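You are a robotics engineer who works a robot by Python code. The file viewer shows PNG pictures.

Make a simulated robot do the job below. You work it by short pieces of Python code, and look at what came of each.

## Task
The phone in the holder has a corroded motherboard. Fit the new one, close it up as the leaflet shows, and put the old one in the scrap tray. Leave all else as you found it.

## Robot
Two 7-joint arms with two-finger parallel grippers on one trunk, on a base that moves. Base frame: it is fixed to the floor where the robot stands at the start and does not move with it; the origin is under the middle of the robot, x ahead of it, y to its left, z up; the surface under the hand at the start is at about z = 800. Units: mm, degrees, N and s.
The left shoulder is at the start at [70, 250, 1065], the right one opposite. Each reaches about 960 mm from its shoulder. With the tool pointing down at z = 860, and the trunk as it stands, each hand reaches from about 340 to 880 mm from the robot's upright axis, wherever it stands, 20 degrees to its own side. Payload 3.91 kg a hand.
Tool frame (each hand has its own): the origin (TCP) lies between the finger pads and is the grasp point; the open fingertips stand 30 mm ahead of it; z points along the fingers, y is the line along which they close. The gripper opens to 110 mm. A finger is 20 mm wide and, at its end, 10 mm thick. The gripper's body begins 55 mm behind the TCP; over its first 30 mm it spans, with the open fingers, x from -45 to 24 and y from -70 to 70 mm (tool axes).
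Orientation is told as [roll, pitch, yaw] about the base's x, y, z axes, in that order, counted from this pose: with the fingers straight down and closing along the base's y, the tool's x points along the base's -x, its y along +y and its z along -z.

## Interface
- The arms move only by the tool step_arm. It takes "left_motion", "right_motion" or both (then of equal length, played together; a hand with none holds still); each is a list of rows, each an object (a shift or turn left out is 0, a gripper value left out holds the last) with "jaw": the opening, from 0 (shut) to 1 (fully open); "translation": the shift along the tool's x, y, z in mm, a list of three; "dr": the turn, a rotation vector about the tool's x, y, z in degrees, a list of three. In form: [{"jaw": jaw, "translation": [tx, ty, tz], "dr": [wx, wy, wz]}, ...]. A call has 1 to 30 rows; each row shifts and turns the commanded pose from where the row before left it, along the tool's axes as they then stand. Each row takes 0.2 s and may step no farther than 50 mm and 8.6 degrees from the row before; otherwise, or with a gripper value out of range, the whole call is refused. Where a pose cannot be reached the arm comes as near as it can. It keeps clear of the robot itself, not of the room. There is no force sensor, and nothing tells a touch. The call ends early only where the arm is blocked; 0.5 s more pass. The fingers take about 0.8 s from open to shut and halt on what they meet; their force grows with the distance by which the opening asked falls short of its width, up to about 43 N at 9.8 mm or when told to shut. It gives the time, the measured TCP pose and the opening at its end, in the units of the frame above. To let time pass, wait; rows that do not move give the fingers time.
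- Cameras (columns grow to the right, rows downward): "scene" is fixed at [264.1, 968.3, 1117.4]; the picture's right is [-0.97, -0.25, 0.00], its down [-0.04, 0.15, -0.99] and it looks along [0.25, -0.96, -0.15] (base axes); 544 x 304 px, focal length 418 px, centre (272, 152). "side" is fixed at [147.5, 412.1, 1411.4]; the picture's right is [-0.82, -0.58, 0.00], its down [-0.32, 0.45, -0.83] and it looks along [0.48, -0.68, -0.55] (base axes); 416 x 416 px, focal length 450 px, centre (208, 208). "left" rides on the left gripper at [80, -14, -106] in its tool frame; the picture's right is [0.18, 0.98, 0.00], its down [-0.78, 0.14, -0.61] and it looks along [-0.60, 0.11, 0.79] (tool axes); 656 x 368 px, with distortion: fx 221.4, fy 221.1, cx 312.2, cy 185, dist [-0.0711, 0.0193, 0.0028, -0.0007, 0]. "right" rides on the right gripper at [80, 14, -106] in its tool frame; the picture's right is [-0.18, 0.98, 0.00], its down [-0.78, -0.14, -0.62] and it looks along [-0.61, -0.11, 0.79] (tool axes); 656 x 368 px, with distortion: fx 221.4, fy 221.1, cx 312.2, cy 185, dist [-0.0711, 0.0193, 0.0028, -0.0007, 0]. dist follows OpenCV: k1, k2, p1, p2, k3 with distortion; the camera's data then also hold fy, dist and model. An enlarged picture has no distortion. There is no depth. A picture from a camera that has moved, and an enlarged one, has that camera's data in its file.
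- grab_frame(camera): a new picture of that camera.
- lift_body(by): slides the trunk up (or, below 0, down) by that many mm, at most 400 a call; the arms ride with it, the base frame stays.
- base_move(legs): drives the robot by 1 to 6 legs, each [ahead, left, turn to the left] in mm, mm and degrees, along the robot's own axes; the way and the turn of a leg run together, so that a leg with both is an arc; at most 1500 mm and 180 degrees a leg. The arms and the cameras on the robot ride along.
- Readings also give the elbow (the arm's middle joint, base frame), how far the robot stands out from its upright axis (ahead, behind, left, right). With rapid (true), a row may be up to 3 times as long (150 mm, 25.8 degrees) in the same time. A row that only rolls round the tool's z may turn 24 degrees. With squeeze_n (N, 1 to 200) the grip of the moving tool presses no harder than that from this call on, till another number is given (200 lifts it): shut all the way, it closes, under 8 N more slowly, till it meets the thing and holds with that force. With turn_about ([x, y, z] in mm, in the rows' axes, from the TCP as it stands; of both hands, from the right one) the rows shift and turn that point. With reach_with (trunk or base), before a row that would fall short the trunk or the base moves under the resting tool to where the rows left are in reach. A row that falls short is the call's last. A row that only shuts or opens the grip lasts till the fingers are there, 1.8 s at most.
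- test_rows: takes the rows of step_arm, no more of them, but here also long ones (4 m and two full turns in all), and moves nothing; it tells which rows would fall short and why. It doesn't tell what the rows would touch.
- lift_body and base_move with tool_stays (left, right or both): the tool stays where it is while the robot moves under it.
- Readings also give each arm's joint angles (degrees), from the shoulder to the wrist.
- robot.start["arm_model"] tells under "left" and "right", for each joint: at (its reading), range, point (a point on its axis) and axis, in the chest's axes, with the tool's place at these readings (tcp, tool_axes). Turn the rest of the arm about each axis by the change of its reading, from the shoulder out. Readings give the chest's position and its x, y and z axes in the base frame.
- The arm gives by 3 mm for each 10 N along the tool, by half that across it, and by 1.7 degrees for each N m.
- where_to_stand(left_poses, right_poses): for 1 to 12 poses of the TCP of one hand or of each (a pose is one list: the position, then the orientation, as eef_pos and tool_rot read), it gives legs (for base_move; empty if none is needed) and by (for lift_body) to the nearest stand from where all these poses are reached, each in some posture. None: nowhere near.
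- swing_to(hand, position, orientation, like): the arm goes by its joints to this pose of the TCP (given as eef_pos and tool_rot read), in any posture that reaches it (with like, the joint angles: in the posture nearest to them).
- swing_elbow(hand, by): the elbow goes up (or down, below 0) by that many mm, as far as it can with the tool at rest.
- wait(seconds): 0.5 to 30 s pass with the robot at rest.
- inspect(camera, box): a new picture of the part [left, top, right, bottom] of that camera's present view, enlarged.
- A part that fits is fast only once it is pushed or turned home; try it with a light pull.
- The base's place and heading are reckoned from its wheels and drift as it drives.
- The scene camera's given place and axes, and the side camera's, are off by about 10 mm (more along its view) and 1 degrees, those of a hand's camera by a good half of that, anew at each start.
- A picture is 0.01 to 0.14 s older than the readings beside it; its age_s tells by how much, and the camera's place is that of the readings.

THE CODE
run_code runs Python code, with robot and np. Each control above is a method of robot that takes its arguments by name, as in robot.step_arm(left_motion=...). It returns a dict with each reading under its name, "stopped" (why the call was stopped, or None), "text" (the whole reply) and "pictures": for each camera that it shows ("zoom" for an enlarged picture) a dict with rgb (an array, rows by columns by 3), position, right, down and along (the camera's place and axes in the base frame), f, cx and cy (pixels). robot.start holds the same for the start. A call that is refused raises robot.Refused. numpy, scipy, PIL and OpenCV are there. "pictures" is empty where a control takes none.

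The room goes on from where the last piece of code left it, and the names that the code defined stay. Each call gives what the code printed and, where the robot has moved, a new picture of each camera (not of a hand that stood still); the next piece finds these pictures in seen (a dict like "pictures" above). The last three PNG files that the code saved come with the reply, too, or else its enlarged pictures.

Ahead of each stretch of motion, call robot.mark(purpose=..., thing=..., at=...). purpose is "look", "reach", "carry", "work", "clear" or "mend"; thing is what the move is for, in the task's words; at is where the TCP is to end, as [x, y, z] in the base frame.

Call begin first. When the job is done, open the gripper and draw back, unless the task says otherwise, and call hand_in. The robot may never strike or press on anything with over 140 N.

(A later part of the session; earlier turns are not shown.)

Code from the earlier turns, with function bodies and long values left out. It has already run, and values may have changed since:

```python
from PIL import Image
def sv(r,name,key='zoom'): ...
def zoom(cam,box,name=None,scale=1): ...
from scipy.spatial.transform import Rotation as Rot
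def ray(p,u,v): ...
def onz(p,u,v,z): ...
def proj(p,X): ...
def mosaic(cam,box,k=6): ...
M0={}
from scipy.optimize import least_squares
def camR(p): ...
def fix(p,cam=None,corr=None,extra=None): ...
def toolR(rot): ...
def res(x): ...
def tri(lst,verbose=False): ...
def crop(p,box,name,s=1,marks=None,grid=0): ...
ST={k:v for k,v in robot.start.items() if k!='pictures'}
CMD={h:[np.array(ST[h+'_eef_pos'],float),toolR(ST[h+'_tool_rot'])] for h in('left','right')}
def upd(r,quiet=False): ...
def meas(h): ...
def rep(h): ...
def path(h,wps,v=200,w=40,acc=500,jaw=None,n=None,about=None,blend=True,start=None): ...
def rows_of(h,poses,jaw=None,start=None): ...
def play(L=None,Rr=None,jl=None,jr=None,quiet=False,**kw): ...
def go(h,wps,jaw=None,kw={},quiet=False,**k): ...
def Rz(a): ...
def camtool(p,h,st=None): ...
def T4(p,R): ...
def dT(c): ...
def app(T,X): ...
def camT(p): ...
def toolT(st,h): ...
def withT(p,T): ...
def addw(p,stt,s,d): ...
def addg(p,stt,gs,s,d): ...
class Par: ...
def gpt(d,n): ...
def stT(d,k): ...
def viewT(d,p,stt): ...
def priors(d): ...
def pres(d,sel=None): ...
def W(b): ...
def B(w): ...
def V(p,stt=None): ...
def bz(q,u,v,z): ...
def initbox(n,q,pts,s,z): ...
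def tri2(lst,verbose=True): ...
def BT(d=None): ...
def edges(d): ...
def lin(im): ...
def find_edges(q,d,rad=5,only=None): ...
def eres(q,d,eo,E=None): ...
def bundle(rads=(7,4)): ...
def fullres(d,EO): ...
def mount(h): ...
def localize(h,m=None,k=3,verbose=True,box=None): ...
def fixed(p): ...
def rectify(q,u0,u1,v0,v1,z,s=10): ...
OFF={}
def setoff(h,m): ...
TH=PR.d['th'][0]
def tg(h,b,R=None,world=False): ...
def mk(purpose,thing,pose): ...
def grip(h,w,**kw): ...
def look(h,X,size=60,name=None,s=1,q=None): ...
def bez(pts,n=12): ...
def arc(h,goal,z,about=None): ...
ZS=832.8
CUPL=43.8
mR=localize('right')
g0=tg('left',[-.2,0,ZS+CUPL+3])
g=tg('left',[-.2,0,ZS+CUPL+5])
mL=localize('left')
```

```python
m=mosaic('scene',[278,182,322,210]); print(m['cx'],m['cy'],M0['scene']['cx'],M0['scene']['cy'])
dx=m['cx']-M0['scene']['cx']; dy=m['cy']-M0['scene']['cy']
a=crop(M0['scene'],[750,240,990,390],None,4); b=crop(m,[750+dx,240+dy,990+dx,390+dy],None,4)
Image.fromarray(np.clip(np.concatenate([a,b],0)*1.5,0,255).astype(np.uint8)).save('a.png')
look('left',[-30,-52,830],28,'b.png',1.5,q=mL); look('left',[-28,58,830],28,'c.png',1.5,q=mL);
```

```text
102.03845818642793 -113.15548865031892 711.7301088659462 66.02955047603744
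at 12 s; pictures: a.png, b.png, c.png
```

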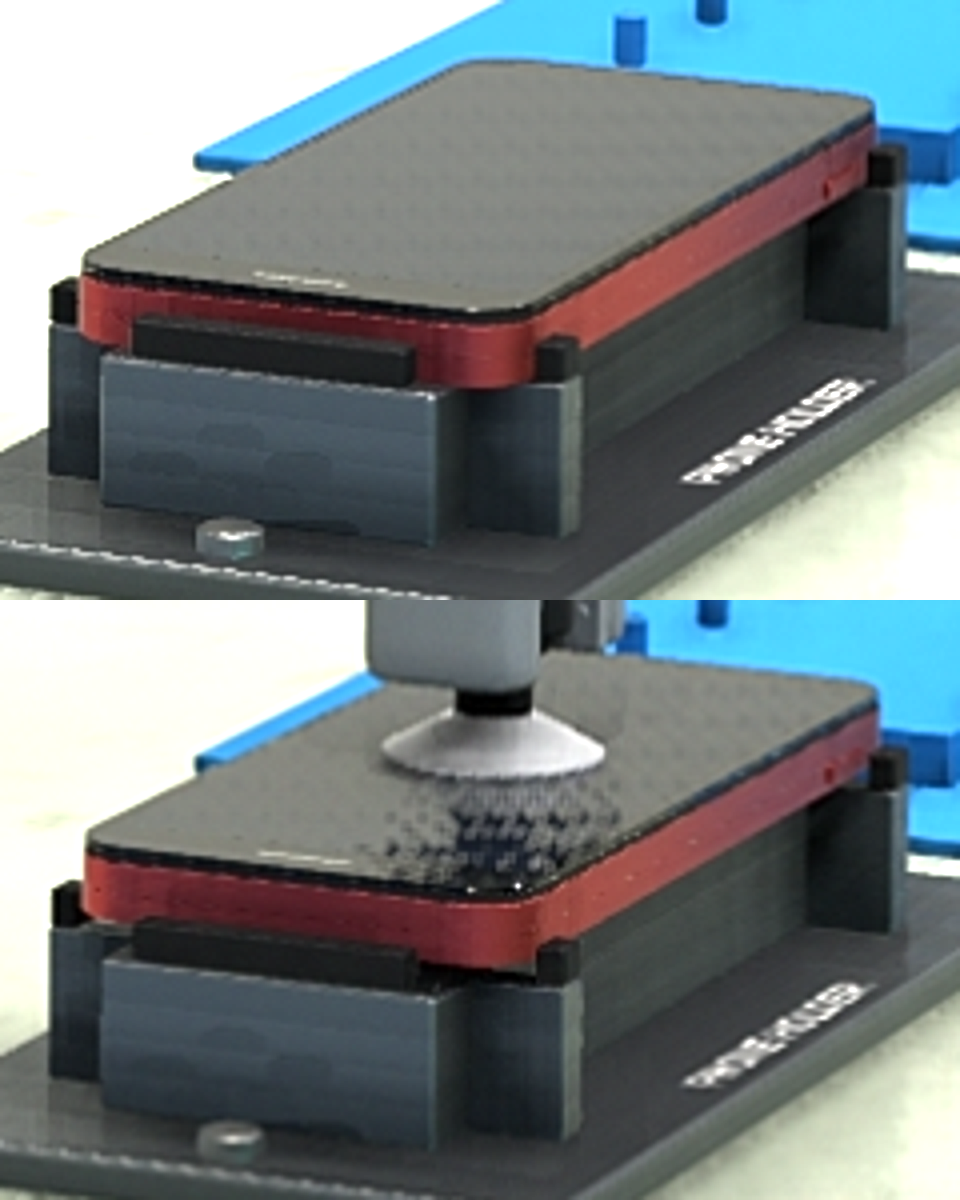

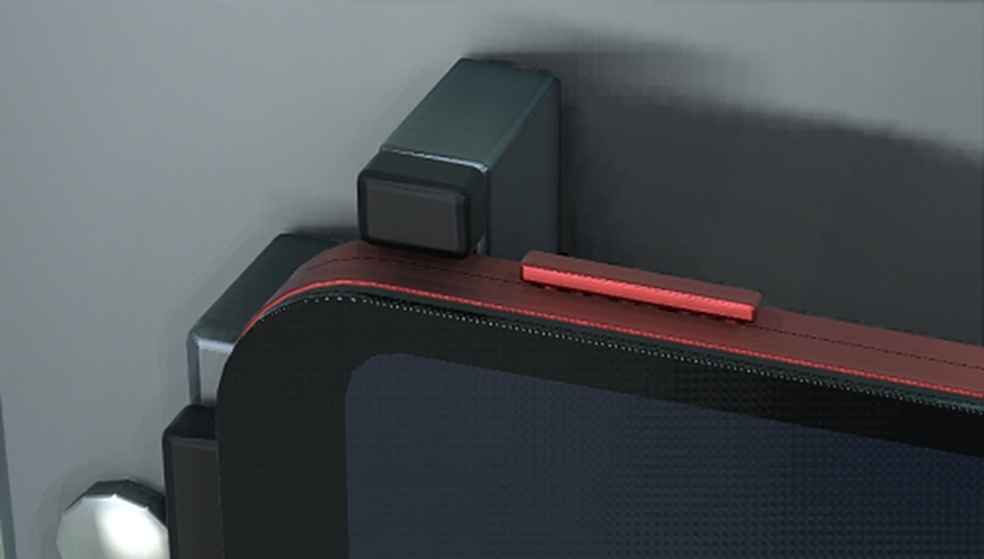

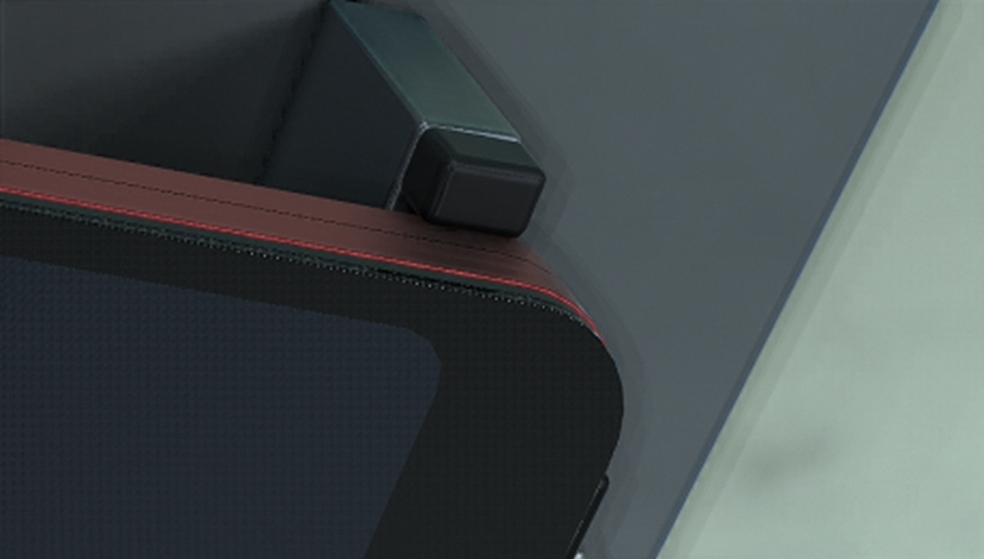

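```python
def Rb(x=None,y=None,z=None):
    "tool rotation from two of its axes, given in bench axes"
    n=lambda a:np.array(a,float)/np.linalg.norm(a)
    if x is None: z=n(z); x=n(np.cross(y,z)); y=np.cross(z,x)
    else: z=n(z); y=n(np.cross(z,x)); x=np.cross(y,z)
    return Rz(TH)@np.stack([x,y,z],1)
AM=robot.start['arm_model']
def fk(h,q):
    m=AM[h]; T=np.eye(4); pts=[]
    for i in range(7):
        a=np.array(m['axis'][i]); a=a/np.linalg.norm(a); p=np.array(m['point'][i]); pts.append(app(T,p))
        R=Rot.from_rotvec(a*np.radians(q[i]-m['at'][i])).as_matrix(); T=T@T4(p-R@p,R)
    C=T4(ST['chest position'],np.array(ST['chest axes']).T)
    return C@T@T4(m['tcp'],np.array(m['tool_axes']).T),app(C,np.array(pts))
def ik(h,poses,q0=None):
    q=np.array(q0 if q0 is not None else ST[h+'_joint angles'],float); rg=np.array(AM[h]['range']); out=[]
    for p,R in poses:
        qq=np.clip(q,rg[:,0]+.01,rg[:,1]-.01)
        def f(x):
            T=fk(h,x)[0]; return np.r_[T[:3,3]-p,Rot.from_matrix(T[:3,:3]@R.T).as_rotvec(degrees=True)*3,(x-qq)*.02]
        s=least_squares(f,qq,bounds=(rg[:,0],rg[:,1])); q=s.x; out.append((q.copy(),np.linalg.norm(s.fun[:6])))
    return out
def test(h,P,start=None):
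    rows=rows_of(h,P,start=start)
    r=robot.test_rows(**{h+'_motion':rows}); print(r['text'])
al=np.radians(60); dH=np.array([0,np.sin(al),-np.cos(al)]); RH=Rb(y=[1,0,0],z=dH); HOLD=np.array([.15,-38,845.7])
print(Rz(-TH)@RH)
wp=[tg('right',HOLD-dH*130+[0,0,10],RH),tg('right',HOLD-dH*25,RH)]
P=path('right',wp,w=36); print(len(P)); test('right',P)
o=ik('right',P)
for q,e in o[::4]+[o[-1]]: print(q.round(0),round(e,1),B(fk('right',q)[1][[3,5]]).round(0).tolist())
```

```text
[[ 0.         1.        -0.       ]
 [ 0.5        0.         0.8660254]
 [ 0.8660254  0.        -0.5      ]]
21
every row is in reach
[   9.  114.    1.  125.  -63.   85. -146.] 0.0 [[-346.0, -441.0, 1230.0], [-67.0, -199.0, 1204.0]]
[  -0.  113.    2.  117.  -51.   82. -134.] 0.0 [[-320.0, -437.0, 1225.0], [-19.0, -228.0, 1174.0]]
[  -6.  110.    1.  111.  -39.   77. -120.] 0.0 [[-306.0, -443.0, 1202.0], [11.0, -266.0, 1129.0]]
[  -7.  106.   -4.  109.  -29.   69. -107.] 0.0 [[-306.0, -454.0, 1168.0], [17.0, -298.0, 1075.0]]
[ -2. 103. -16. 109. -17.  56. -96.] 0.0 [[-315.0, -462.0, 1147.0], [0.0, -316.0, 1019.0]]
[ -42.  108.   15.  114.   -8.   39. -105.] 0.0 [[-238.0, -432.0, 1149.0], [-1.0, -225.0, 954.0]]
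[ -42.  108.   15.  114.   -8.   39. -105.] 0.0 [[-238.0, -432.0, 1149.0], [-1.0, -225.0, 954.0]]
at 12 s; pictures: scene, side
```

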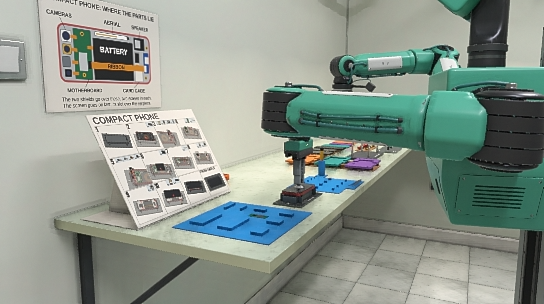

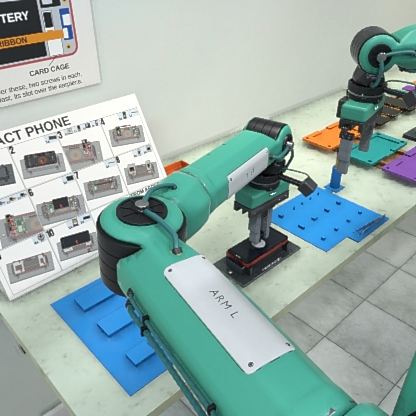

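```python
gl=tg('left',[-.2,0,ZS+CUPL-2.5])
mk('reach','phone frame, to hold it down',wp[-1])
play(L=path('left',[gl],v=10),Rr=P,jr=82)
mR=localize('right'); setoff('right',mR); mL=localize('left')
```

```text
left t 17.1 pos [ 491.6 -253.6  876.8] rot [0.2, 0.0, -11.3] w 18.3 err [-1.2  1.1  3.5] [-0.04 -0.07 -0.04] q [93.0, -16.6, -93.0, 70.4, -86.3, 87.3, -104.5]
right t 17.1 pos [ 480.1 -311.3  858.5] rot [0.2, 60.0, -101.2] w 82.0 err [ 0.3  1.3 -0.7] [ 0.02 -0.07  0.07] q [-42.9, 106.7, 16.6, 115.1, -12.1, 38.6, -101.6]
right loc: edges 6 med 0.08 sd 0.29 B [ -0.42 -59.8  859.34] -cmd [0.14 0.62 0.18] [-0.1  -0.12  0.19] -read [-0.2 -0.6  0.9]
left loc: edges 20 med 0.05 sd 0.04 B [ -0.37  -0.12 876.35] -cmd [-1.    1.29  3.09] [-0.06 -0.18 -0.01] -read [ 0.2  0.1 -0.4]
at 17 s; pictures: scene, right, left, side, 337_zoom.png, 338_zoom.png, 339_zoom.png
```

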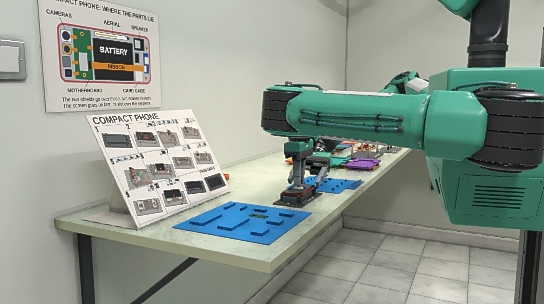

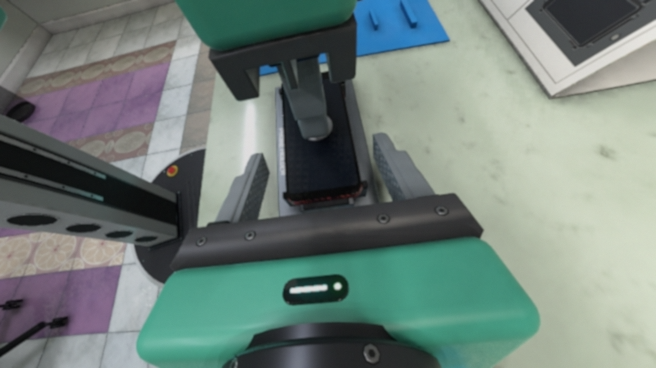

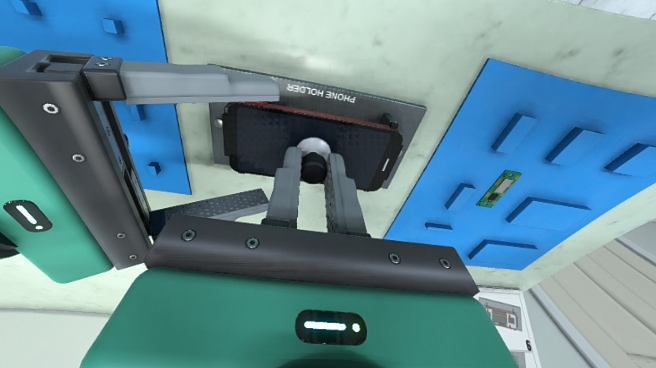

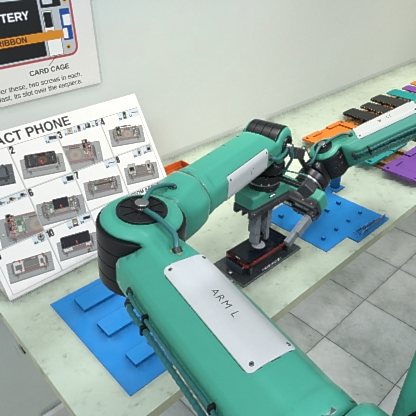

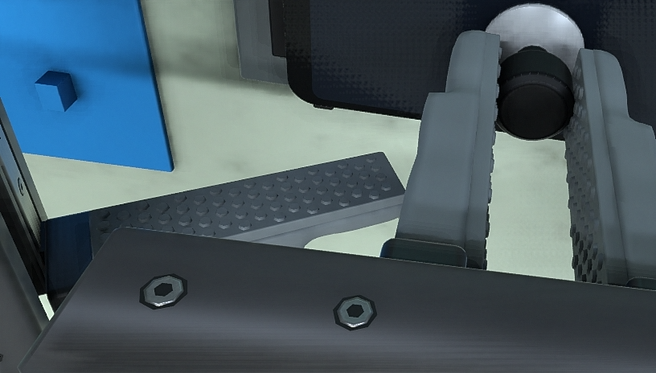

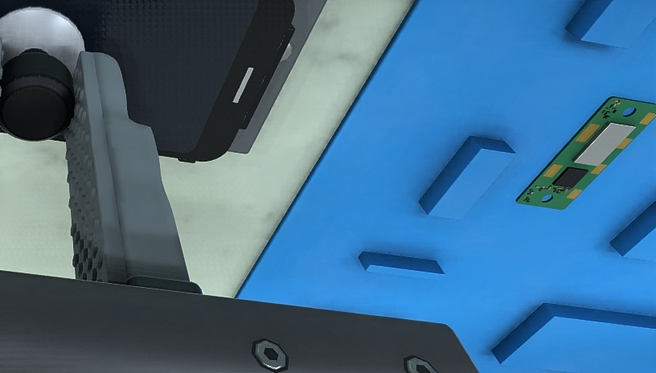

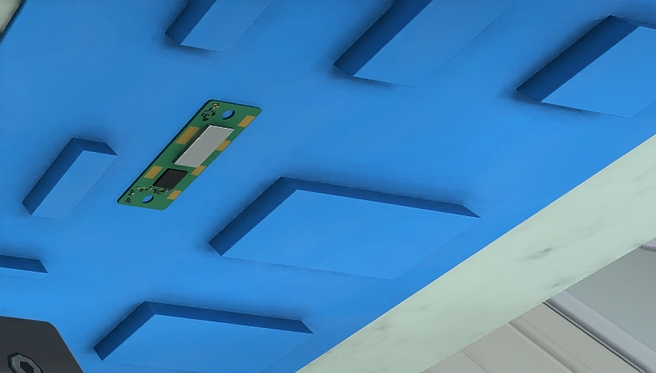

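```python
g=tg('right',HOLD+[0,0,-.5],RH)
go('right',[g],jaw=70,v=50,acc=150)
grip('right',0,squeeze_n=18)
mL=localize('left'); mR=localize('right')
look('left',[-30,-20,830],45,'a.png',1.5,q=mL); look('right',[0,-20,830],60,'b.png',1.5,q=mR); look('scene',[0,-10,835],55,'c.png',1.5);
```

```text
right t 18.6 pos [ 482.5 -291.   847. ] rot [-0.2, 60.2, -101.8] w 69.8 err [-2.2  0.3  2. ] [ 0.11 -0.06 -0.02] q [-49.7, 109.2, 21.3, 115.8, -8.8, 34.5, -104.4]
right t 19.5 pos [ 482.2 -291.1  846.9] rot [-0.3, 60.1, -101.9] w 58.9 err [-2.5  0.2  1.9] [ 0.02  0.01 -0.03] q [-49.8, 109.1, 21.4, 115.8, -8.7, 34.5, -104.4]
left loc: edges 16 med 0.03 sd 0.05 B [ -0.47  -0.1  876.39] -cmd [-1.09  1.32  3.13] [-0.08 -0.18 -0.03] -read [ 0.1  0.2 -0.4]
right loc: edges 6 med 0.04 sd 0.48 B [ -0.47 -38.6  846.36] -cmd [-0.59  0.16  1.33] [ 0.12  0.01 -0.17] -read [ 1.9 -0.1 -0.5]
at 20 s; pictures: scene, right, side, a.png, b.png, c.png
```

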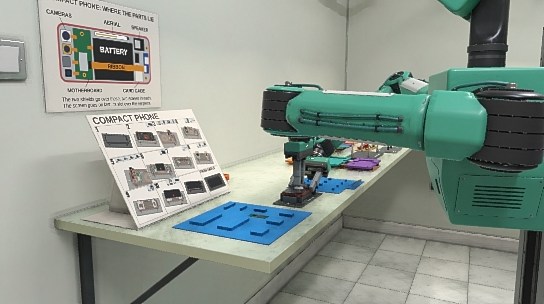

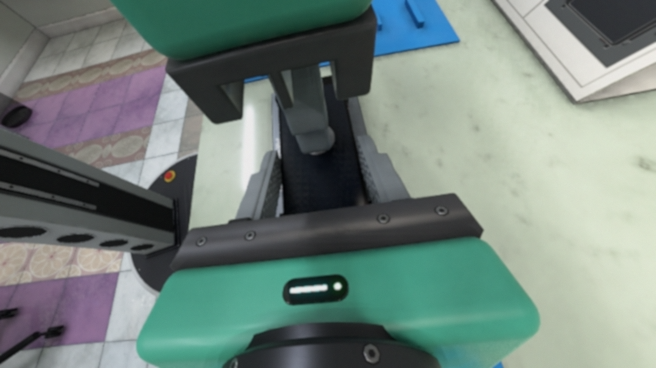

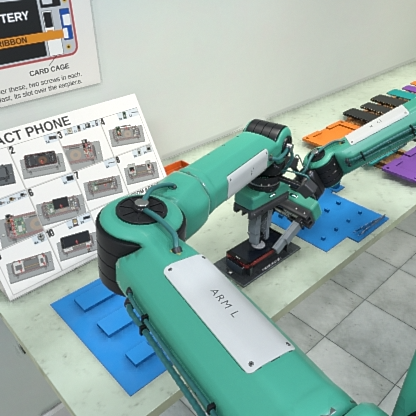

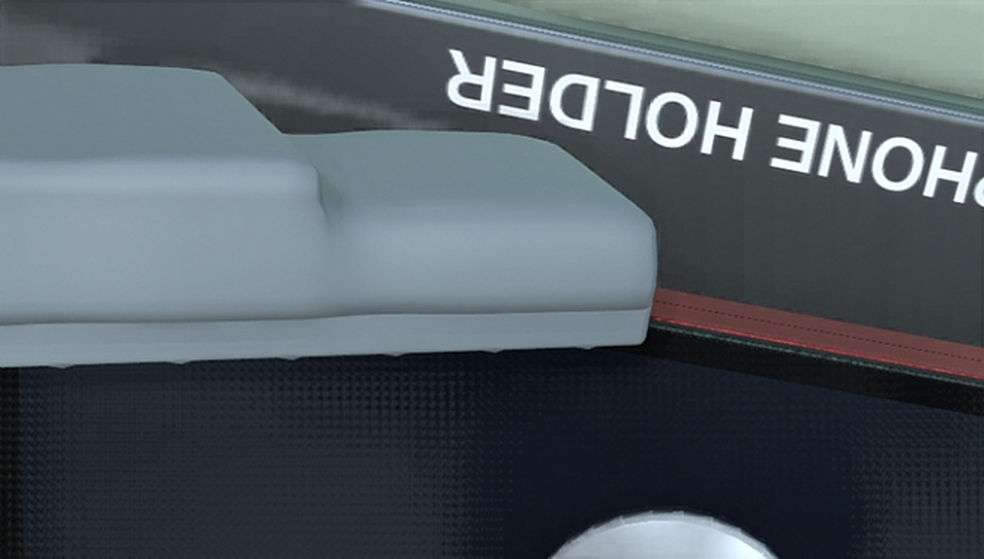

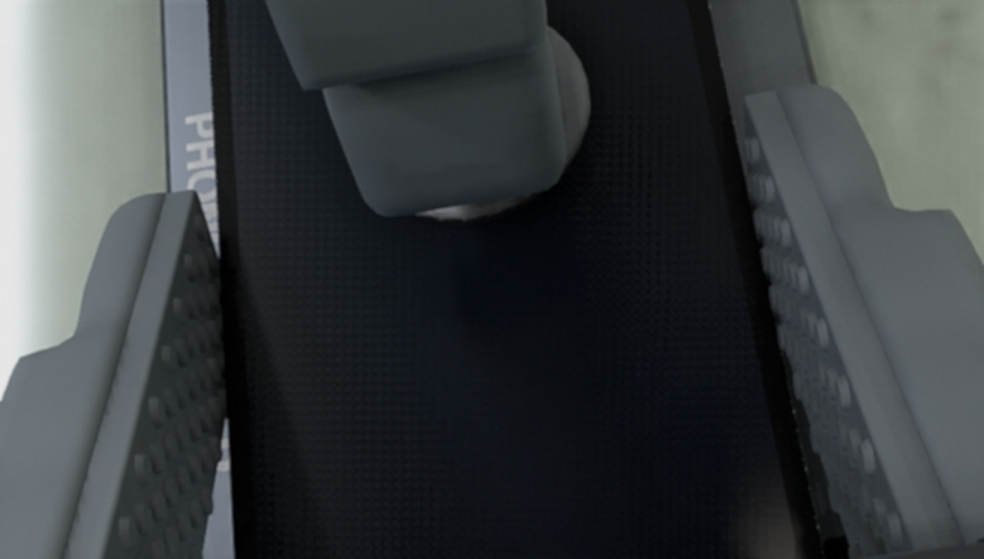

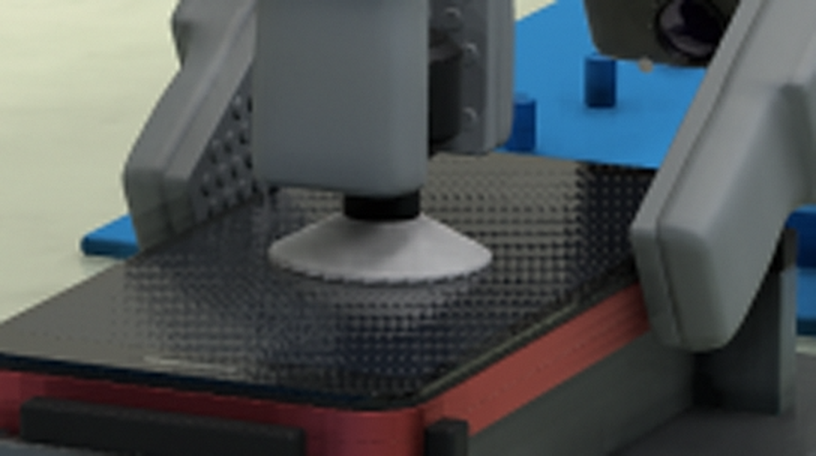

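```python
gr=(CMD['right'][0]+[0,0,-2.5],CMD['right'][1]); gl=tg('left',[-.2,0,ZS+CUPL+7])
mk('work','screen',gl)
play(L=path('left',[gl],v=10),Rr=path('right',[gr],v=8))
mL=localize('left'); mR=localize('right')
look('left',[-30,20,830],45,'a.png',1.2,q=mL); look('scene',[0,10,835],55,'c.png',1.5);
```

```text
left t 20.7 pos [ 491.7 -253.6  877.2] rot [0.3, 0.1, -11.3] w 18.3 err [-1.1  1.1 -5.6] [ 0.08  0.01 -0.04] q [93.2, -16.5, -93.0, 70.6, -86.1, 87.4, -104.4]
right t 20.7 pos [ 482.2 -291.2  847. ] rot [-0.2, 60.5, -101.9] w 58.7 err [-2.5  0.1  4.5] [ 0.41 -0.12 -0.12] q [-49.8, 108.9, 21.5, 115.9, -8.6, 34.5, -104.6]
left loc: edges 16 med 0.03 sd 0.05 B [ -0.36  -0.19 876.93] -cmd [-1.    1.22 -5.84] [ 0.04 -0.09 -0.03] -read [ 0.1  0.1 -0.3]
right loc: edges 6 med 0.03 sd 0.52 B [ -0.58 -38.51 846.99] -cmd [-0.68  0.27  4.46] [ 0.41 -0.07 -0.21] -read [1.8 0.2 0. ]
at 21 s; pictures: scene, side, a.png, c.png
```

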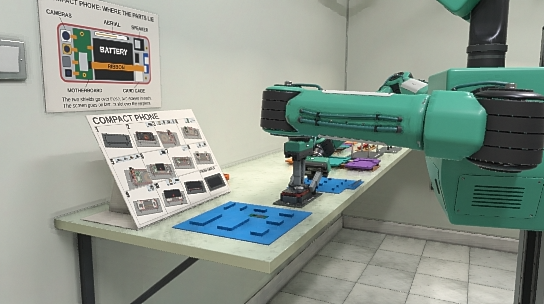

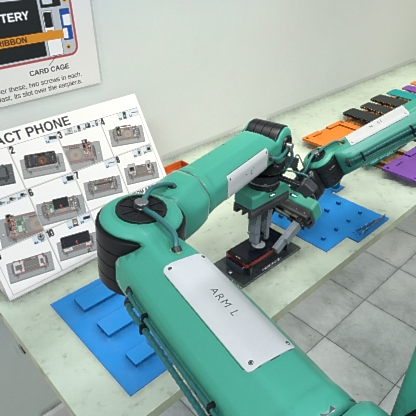

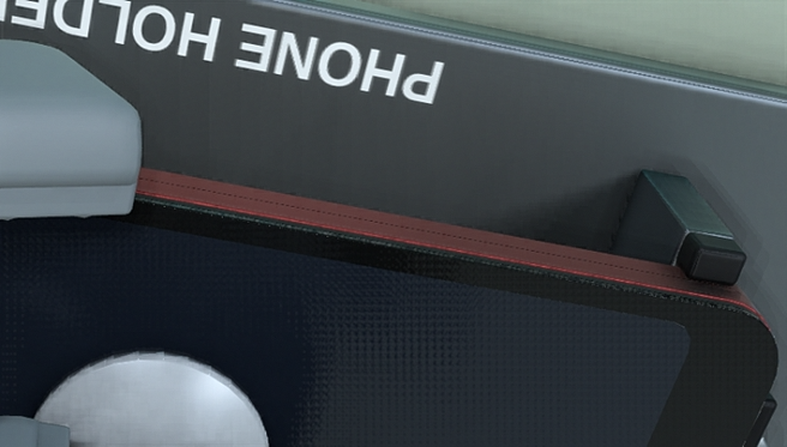

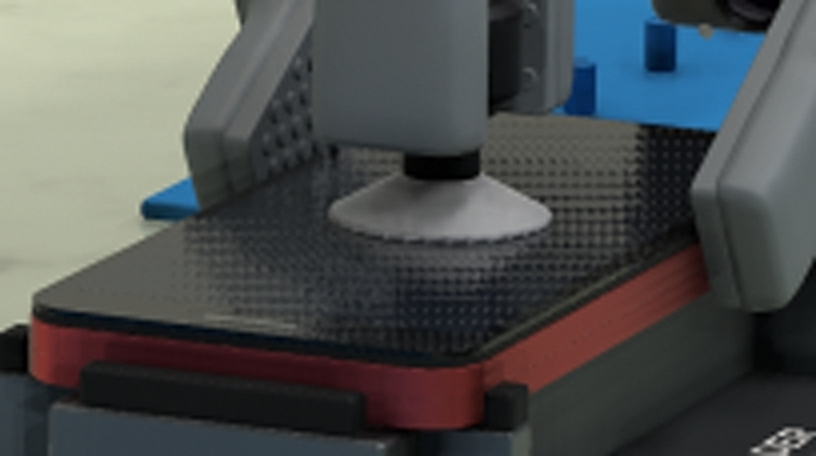

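```python
qL=V(M0['left'],'L0'); q2=look('left',[0,40,833],70,None,q=mL); 
q3=withT(mosaic('left',[340,90,410,190]),camT(mL)); q4=withT(mosaic('right',[270,70,380,210]),camT(mR))
def prof(q,z,v0,v1,u0,u1):
    im=rectify(q,u0,u1,v0,v1,z,10).astype(float).mean(1); us=u1-(np.arange(len(im))+.5)/10
    print(' '.join('%.1f:%d,%d'%(u,a[0],a[1]) for u,a in zip(us[::1],im[::1])))
prof(q3,833.3,25,45,-34,-28); prof(q3,833.3,25,45,28,31.5)
print(); prof(qL,832.8,-10,30,-32,-28); prof(qL,832.8,-10,30,28,31)
Image.fromarray(np.clip(rectify(q3,-40,40,10,75,833.3,10)*1.7,0,255).astype(np.uint8)).save('a.png')
```

```text
-28.1:21,23 -28.1:21,23 -28.2:21,24 -28.4:21,24 -28.4:21,24 -28.6:21,24 -28.6:21,23 -28.8:21,23 -28.9:21,23 -28.9:21,23 -29.1:21,24 -29.1:21,24 -29.2:21,23 -29.4:20,23 -29.4:19,22 -29.6:21,26 -29.6:30,36 -29.8:34,40 -29.9:28,35 -29.9:27,34 -30.1:31,37 -30.1:38,35 -30.2:54,34 -30.4:85,45 -30.4:106,55 -30.6:98,49 -30.6:82,44 -30.8:77,48 -30.9:76,51 -30.9:73,49 -31.1:72,47 -31.1:72,48 -31.2:73,48 -31.4:72,48 -31.4:72,47 -31.6:73,49 -31.6:74,50 -31.8:70,46 -31.9:63,41 -31.9:67,44 -32.0:73,49 -32.1:74,50 -32.2:72,48 -32.4:72,48 -32.5:73,49 -32.5:73,49 -32.6:73,48 -32.8:73,50 -32.9:73,52 -33.0:59,44 -33.0:37,30 -33.1:25,25 -33.2:25,28 -33.4:26,30 -33.5:26,30 -33.5:27,30 -33.6:27,30 -33.8:27,30 -33.9:27,30 -34.0:27,30
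31.4:79,94 31.4:79,94 31.2:79,94 31.1:79,94 31.1:80,94 30.9:80,94 30.9:80,94 30.8:80,94 30.6:79,94 30.6:79,94 30.4:79,94 30.4:79,94 30.2:79,94 30.1:79,94 30.1:79,94 29.9:79,94 29.9:79,94 29.8:79,94 29.6:79,94 29.6:79,94 29.4:79,94 29.4:79,94 29.2:79,94 29.1:79,94 29.1:79,94 28.9:79,94 28.9:79,94 28.8:79,94 28.6:79,94 28.6:79,94 28.4:79,94 28.4:79,94 28.2:79,94 28.1:79,93 28.1:78,93

-28.1:22,25 -28.1:23,25 -28.2:23,25 -28.4:23,25 -28.4:22,25 -28.6:23,25 -28.6:23,25 -28.8:23,25 -28.9:21,24 -28.9:18,21 -29.1:18,21 -29.1:25,28 -29.2:41,45 -29.4:61,65 -29.4:72,75 -29.6:68,68 -29.6:58,51 -29.8:56,40 -29.9:69,43 -29.9:90,55 -30.1:106,66 -30.1:112,71 -30.2:110,71 -30.4:105,69 -30.4:102,69 -30.6:100,70 -30.6:101,72 -30.8:102,74 -30.9:101,73 -30.9:96,68 -31.1:92,64 -31.1:91,63 -31.2:95,67 -31.4:99,71 -31.4:100,72 -31.6:101,73 -31.6:102,76 -31.8:102,79 -31.9:95,76 -31.9:77,63
30.9:50,58 30.9:50,58 30.8:50,58 30.6:50,58 30.6:50,58 30.4:50,58 30.4:49,57 30.2:49,57 30.1:50,57 30.1:50,58 29.9:53,60 29.9:55,62 29.8:55,62 29.6:51,57 29.6:42,48 29.4:31,36 29.4:23,27 29.2:19,23 29.1:19,23 29.1:21,25 28.9:23,26 28.9:24,27 28.8:24,27 28.6:24,27 28.6:24,27 28.4:24,27 28.4:24,26 28.2:24,26 28.1:24,26 28.1:24,26
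at 21 s; pictures: a.png
```

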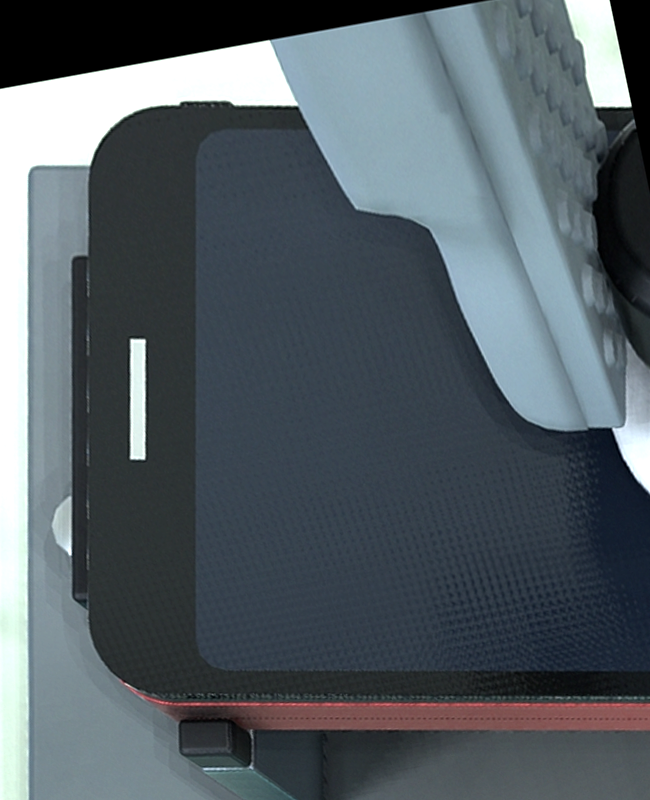

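```python
def shift(h,d): return (CMD[h][0]+Rz(TH)@np.array(d,float),CMD[h][1])
def tiny(): Image.fromarray(np.zeros((8,8,3),np.uint8)).save('t.png')
for i in range(3):
    play(L=path('left',[shift('left',[0,0,2])],v=10,n=1),Rr=path('right',[shift('right',[0,0,-1.8])],v=10,n=1),quiet=True)
    print(ST['left_eef_pos'],round(CMD['left'][0][2],1),ST['right_eef_pos'],ST['right_tool_rot'],ST['right_width'])
    if ST['left_eef_pos'][2]>880.5: break
mL=localize('left')
look('left',[-30,20,830],45,'a.png',1.2,q=mL); look('scene',[0,10,835],55,'c.png',1.5);
```

```text
[490.8, -253.2, 877.6] 884.8 [482.2, -291.3, 847.1] [-0.1, 60.8, -101.8] 59.2
[491.5, -252.7, 886.3] 886.8 [483.7, -291.0, 844.9] [-0.2, 60.6, -101.8] 59.0
left loc: edges 17 med 0.03 sd 0.04 B [ -0.78   0.71 885.4 ] -cmd [-1.23  2.18 -1.36] [ 0.18 -0.36 -0.06] -read [ 0.1  0.1 -0.9]
at 22 s; pictures: scene, left, side, a.png, c.png
```

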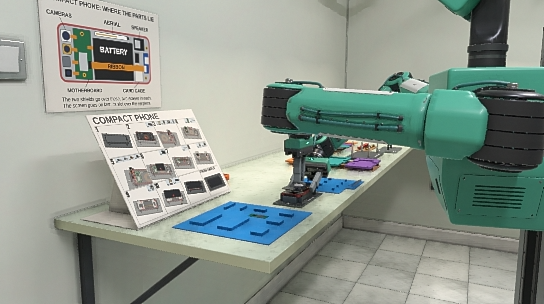

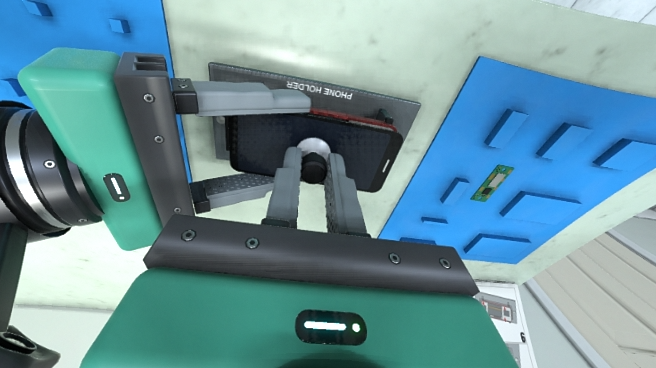

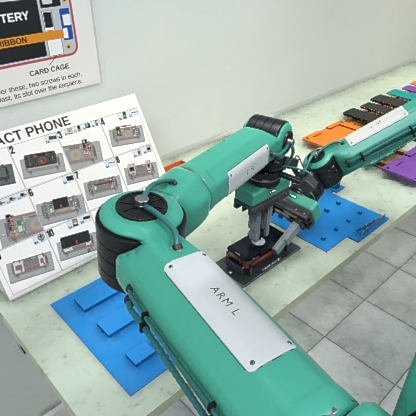

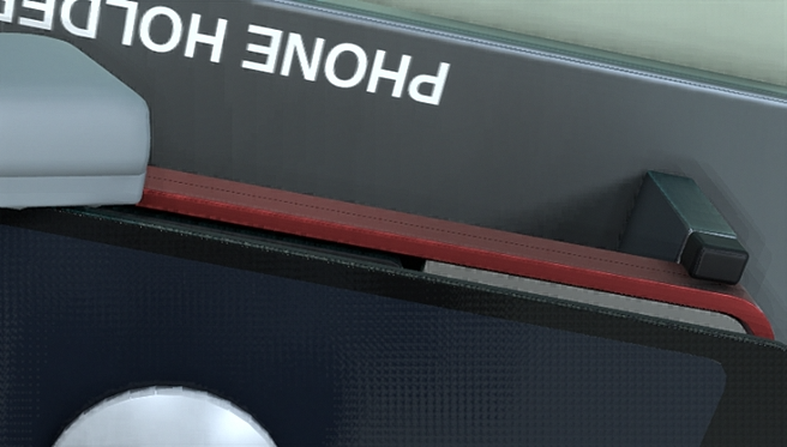

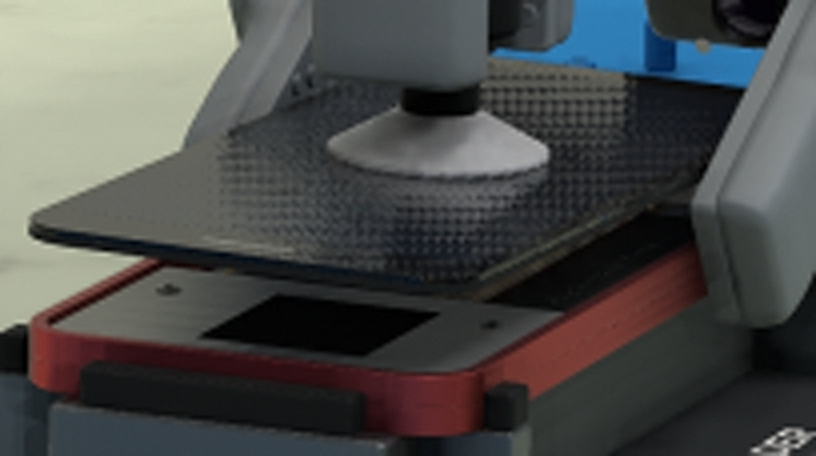

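```python
mk('clear','phone frame',shift('right',[0,0,5]))
play(Rr=path('right',[shift('right',[0,0,4])],n=2,v=10)+[shift('right',[0,0,5])]*2,jr=[0,0,80,80],quiet=True)
OFF['left']=(np.array([-1.6,1.6,0.]),OFF['left'][1])
g=tg('left',[44.7,304.7,809.3+3+CUPL+7])
mk('carry','screen',g)
p0=CMD['left'][0]
pts=bez([p0,W([0,5,908]),W([44.7,304.7,900])-OFF['left'][0],g[0]],6)
go('left',[(p,CMD['left'][1]) for p in pts[:-1]]+[g],v=180,acc=350)
mL=localize('left'); setoff('left',mL)
mR=localize('right',k=5,box=[200,0,460,215])
look('scene',[45,305,815],60,'a.png',1.5)
qs=fixed(mosaic('side',[215,220,300,285])); qc=fixed(mosaic('scene',[278,182,322,210]))
Image.fromarray(np.concatenate([rectify(qs,-33,33,-70,70,830.5,7),rectify(mR,-33,33,-70,70,830.5,7)])).save('b.png')
```

```text
left t 25.8 pos [595.   37.9 863.1] rot [0.4, 0.1, -11.4] w 18.3 err [-2.9  3.1  0.1] [ 0.17 -0.01 -0.14] q [91.4, 21.7, -93.6, 92.2, -89.0, 87.1, -120.9]
left loc: edges 13 med 0.05 sd 0.04 B [ 43.54 306.07 862.33] -cmd [-2.47  3.18 -0.77] [ 0.2  -0.01 -0.02] -read [ 0.4  0.1 -0.9]
right loc: edges 11 med 0.05 sd 0.05 B [ -0.12 -38.18 844.61] -cmd [-0.16  0.5   0.69] [ 0.15 -0.11  0.07] -read [ 1.  -1.5 -0.2]
at 26 s; pictures: scene, right, left, side, a.png, b.png
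```

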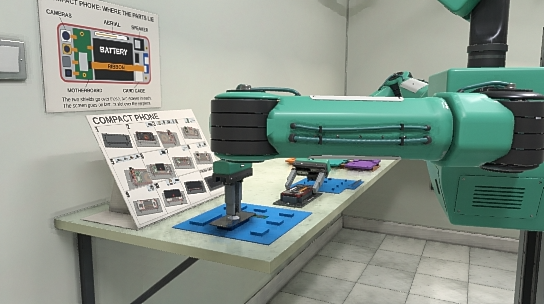

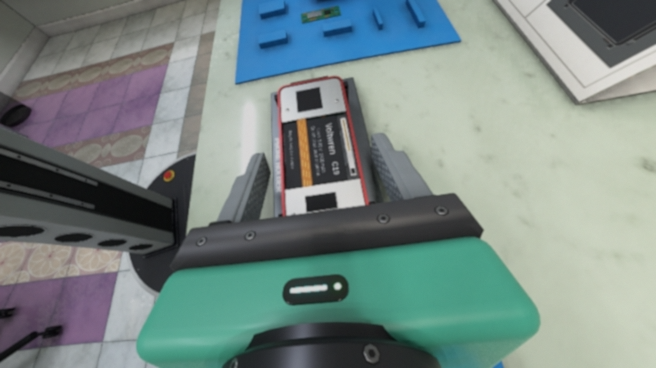

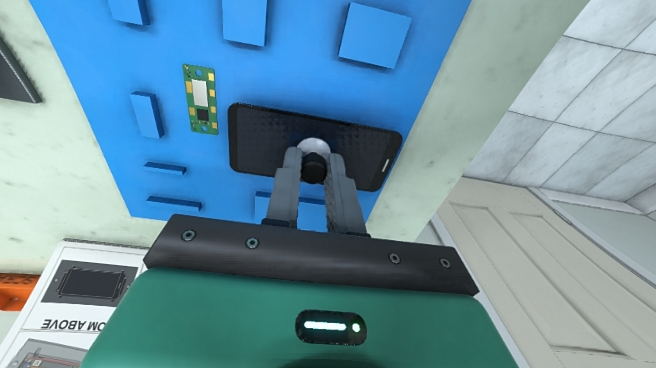

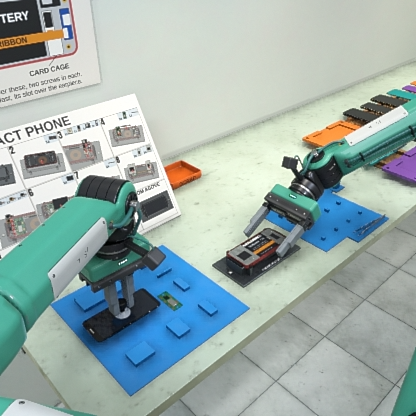

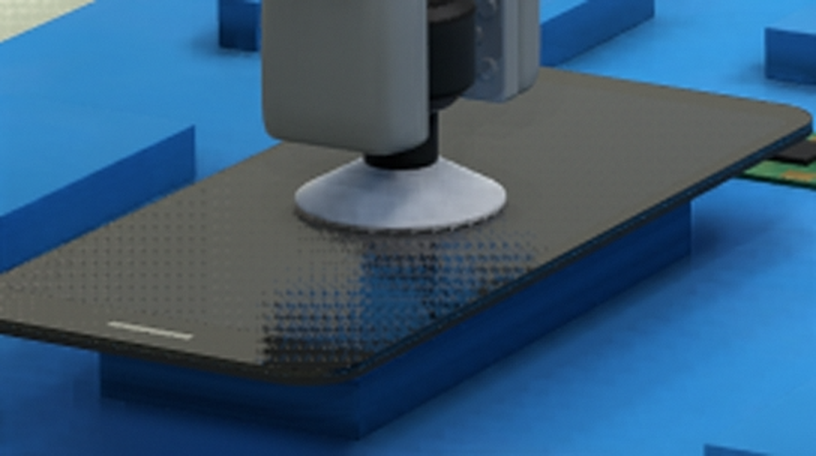

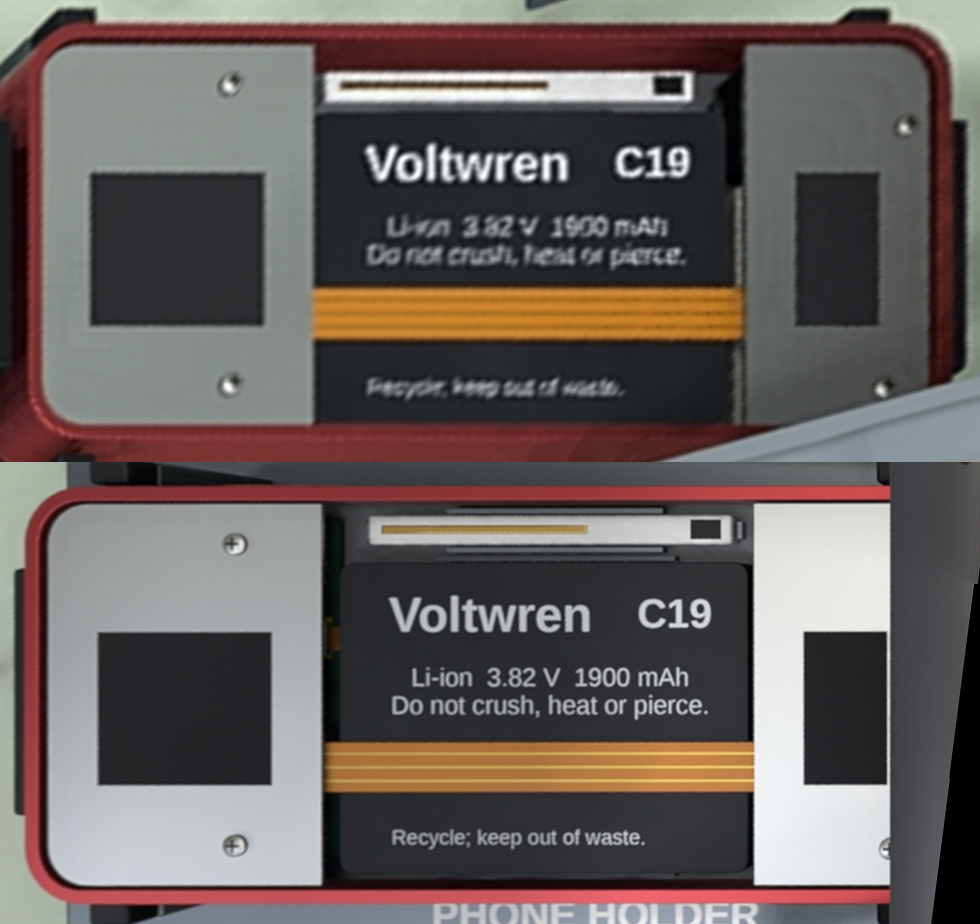

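```python
INSIDE0=dict(R=mR,side=qs,scene=qc)
g=tg('left',[44.7,304.7,852.5])
go('left',[g],v=20)
mL=localize('left')
look('scene',[45,305,815],75,'a.png',1.5);
```

```text
left t 26.6 pos [596.9  35.7 855.8] rot [0.0, -0.2, -11.3] w 18.3 err [-1.9  2.5  2.6] [ 0.16 -0.2   0.09] q [90.8, 21.5, -93.8, 91.9, -89.6, 86.3, -121.0]
left loc: edges 14 med 0.04 sd 0.03 B [ 44.92 304.03 855.07] -cmd [-2.38  2.48  1.8 ] [ 0.18 -0.09  0.1 ] -read [-0.5  0.  -0.8]
at 27 s; pictures: scene, left, side, a.png
```

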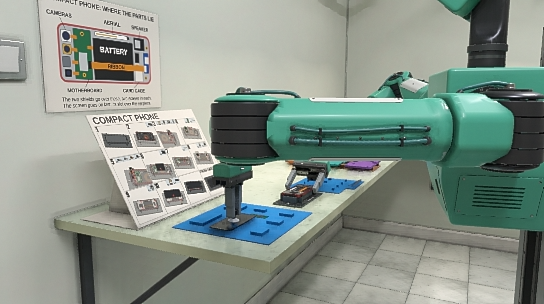

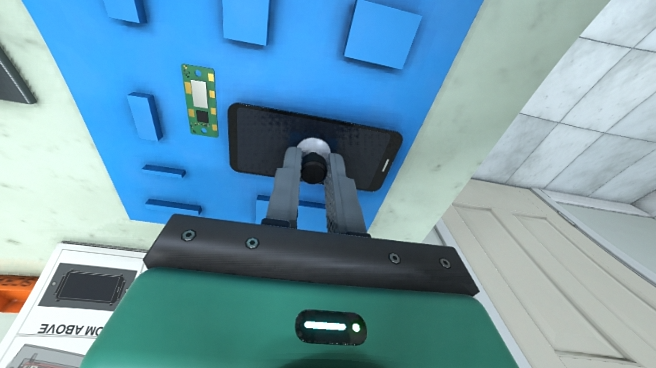

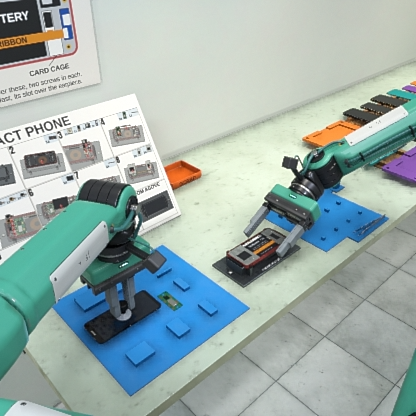

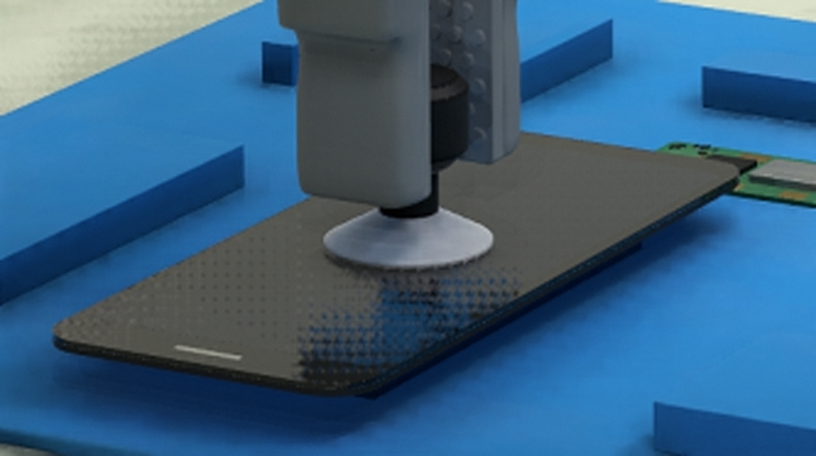

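```python
SCREEN_REST=dict(T=mL['tool'].copy(),cmd=[a.copy() for a in CMD['left']])
def turn(h,axis,deg,about,d=(0,0,0)):
    "turn about a bench axis through a tool point"
    p,R=CMD[h]; ab=np.array(about,float); R2=Rot.from_rotvec(Rz(TH)@np.array(axis,float)*np.radians(deg)).as_matrix()@R
    return (p+R@ab-R2@ab+Rz(TH)@np.array(d,float),R2)
mk('work','suction cup, peel off',CMD['left'])
a=turn('left',[1,0,0],0,[0,0,CUPL],[0,0,-2.5]); b=turn('left',[1,0,0],4,[0,0,CUPL],[0,0,-2.5])
go('left',[a,b],v=10,w=8)
mL=localize('left')
look('scene',[45,305,815],75,'a.png',1.5); look('side',[45,305,815],140,'b.png',1.5);
```

```text
left t 27.7 pos [596.6  31.6 856.1] rot [3.6, 0.2, -11.4] w 18.3 err [-1.6  1.4  5.5] [-0.16  0.27 -0.  ] q [91.7, 19.5, -95.0, 90.7, -90.2, 88.7, -120.1]
left loc: edges 11 med 0.03 sd 0.03 B [ 45.15 301.35 855.68] -cmd [-2.08  2.8   5.01] [-0.25  0.3   0.18] -read [-0.5  1.4 -0.5]
at 28 s; pictures: scene, left, side, a.png, b.png
```

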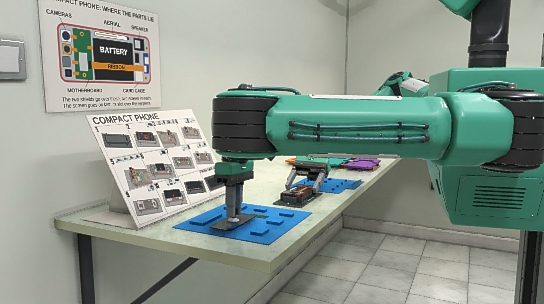

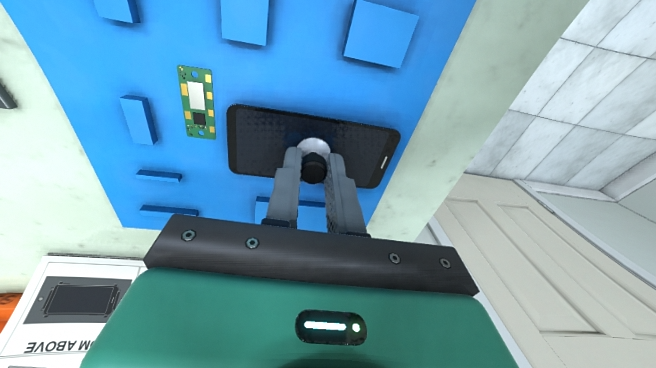

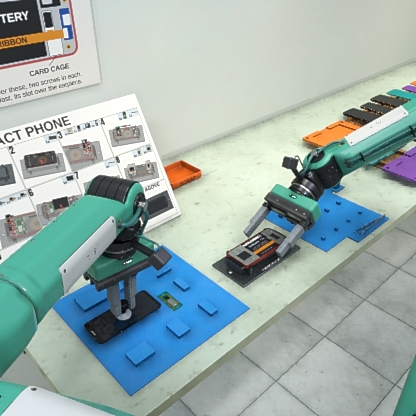

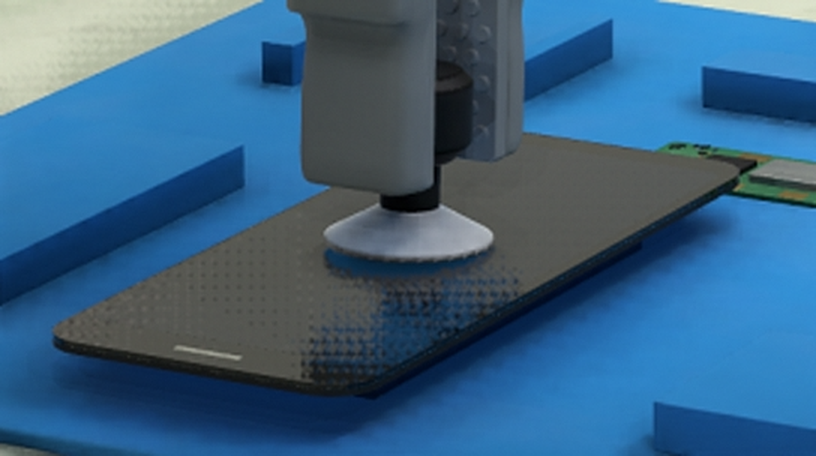

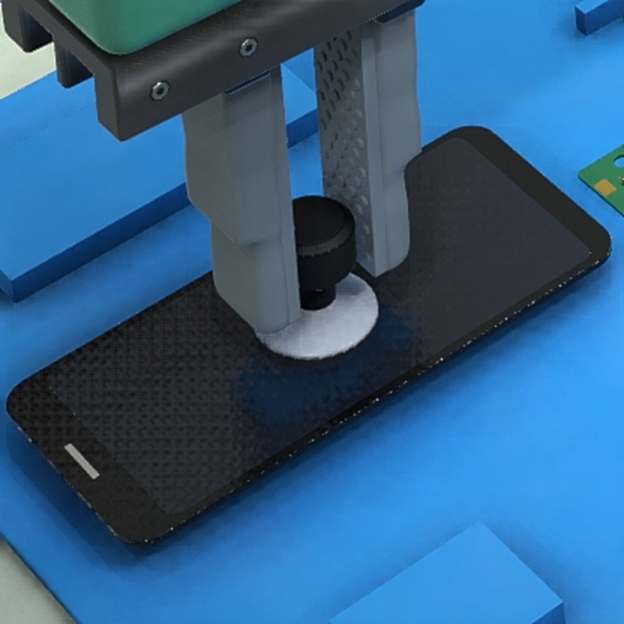

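```python
a=turn('left',[1,0,0],3,[0,0,CUPL],[0,0,1]); b=turn('left',[1,0,0],3,[0,0,CUPL],[0,0,12])
go('left',[a,b],v=15,w=10)
mL=localize('left')
look('scene',[45,305,815],75,'a.png',1.5);
```

```text
left t 29.1 pos [596.9  30.  863.3] rot [6.5, -0.2, -11.2] w 18.3 err [-0.8  2.   1. ] [-0.33 -0.1   0.2 ] q [93.0, 18.0, -95.7, 90.5, -90.7, 90.7, -118.9]
left loc: edges 12 med 0.02 sd 0.03 B [ 46.38 298.   862.62] -cmd [-1.09  1.52  0.16] [-0.2  -0.1   0.16] -read [-0.3 -0.5 -0.8]
at 29 s; pictures: scene, left, side, a.png
```

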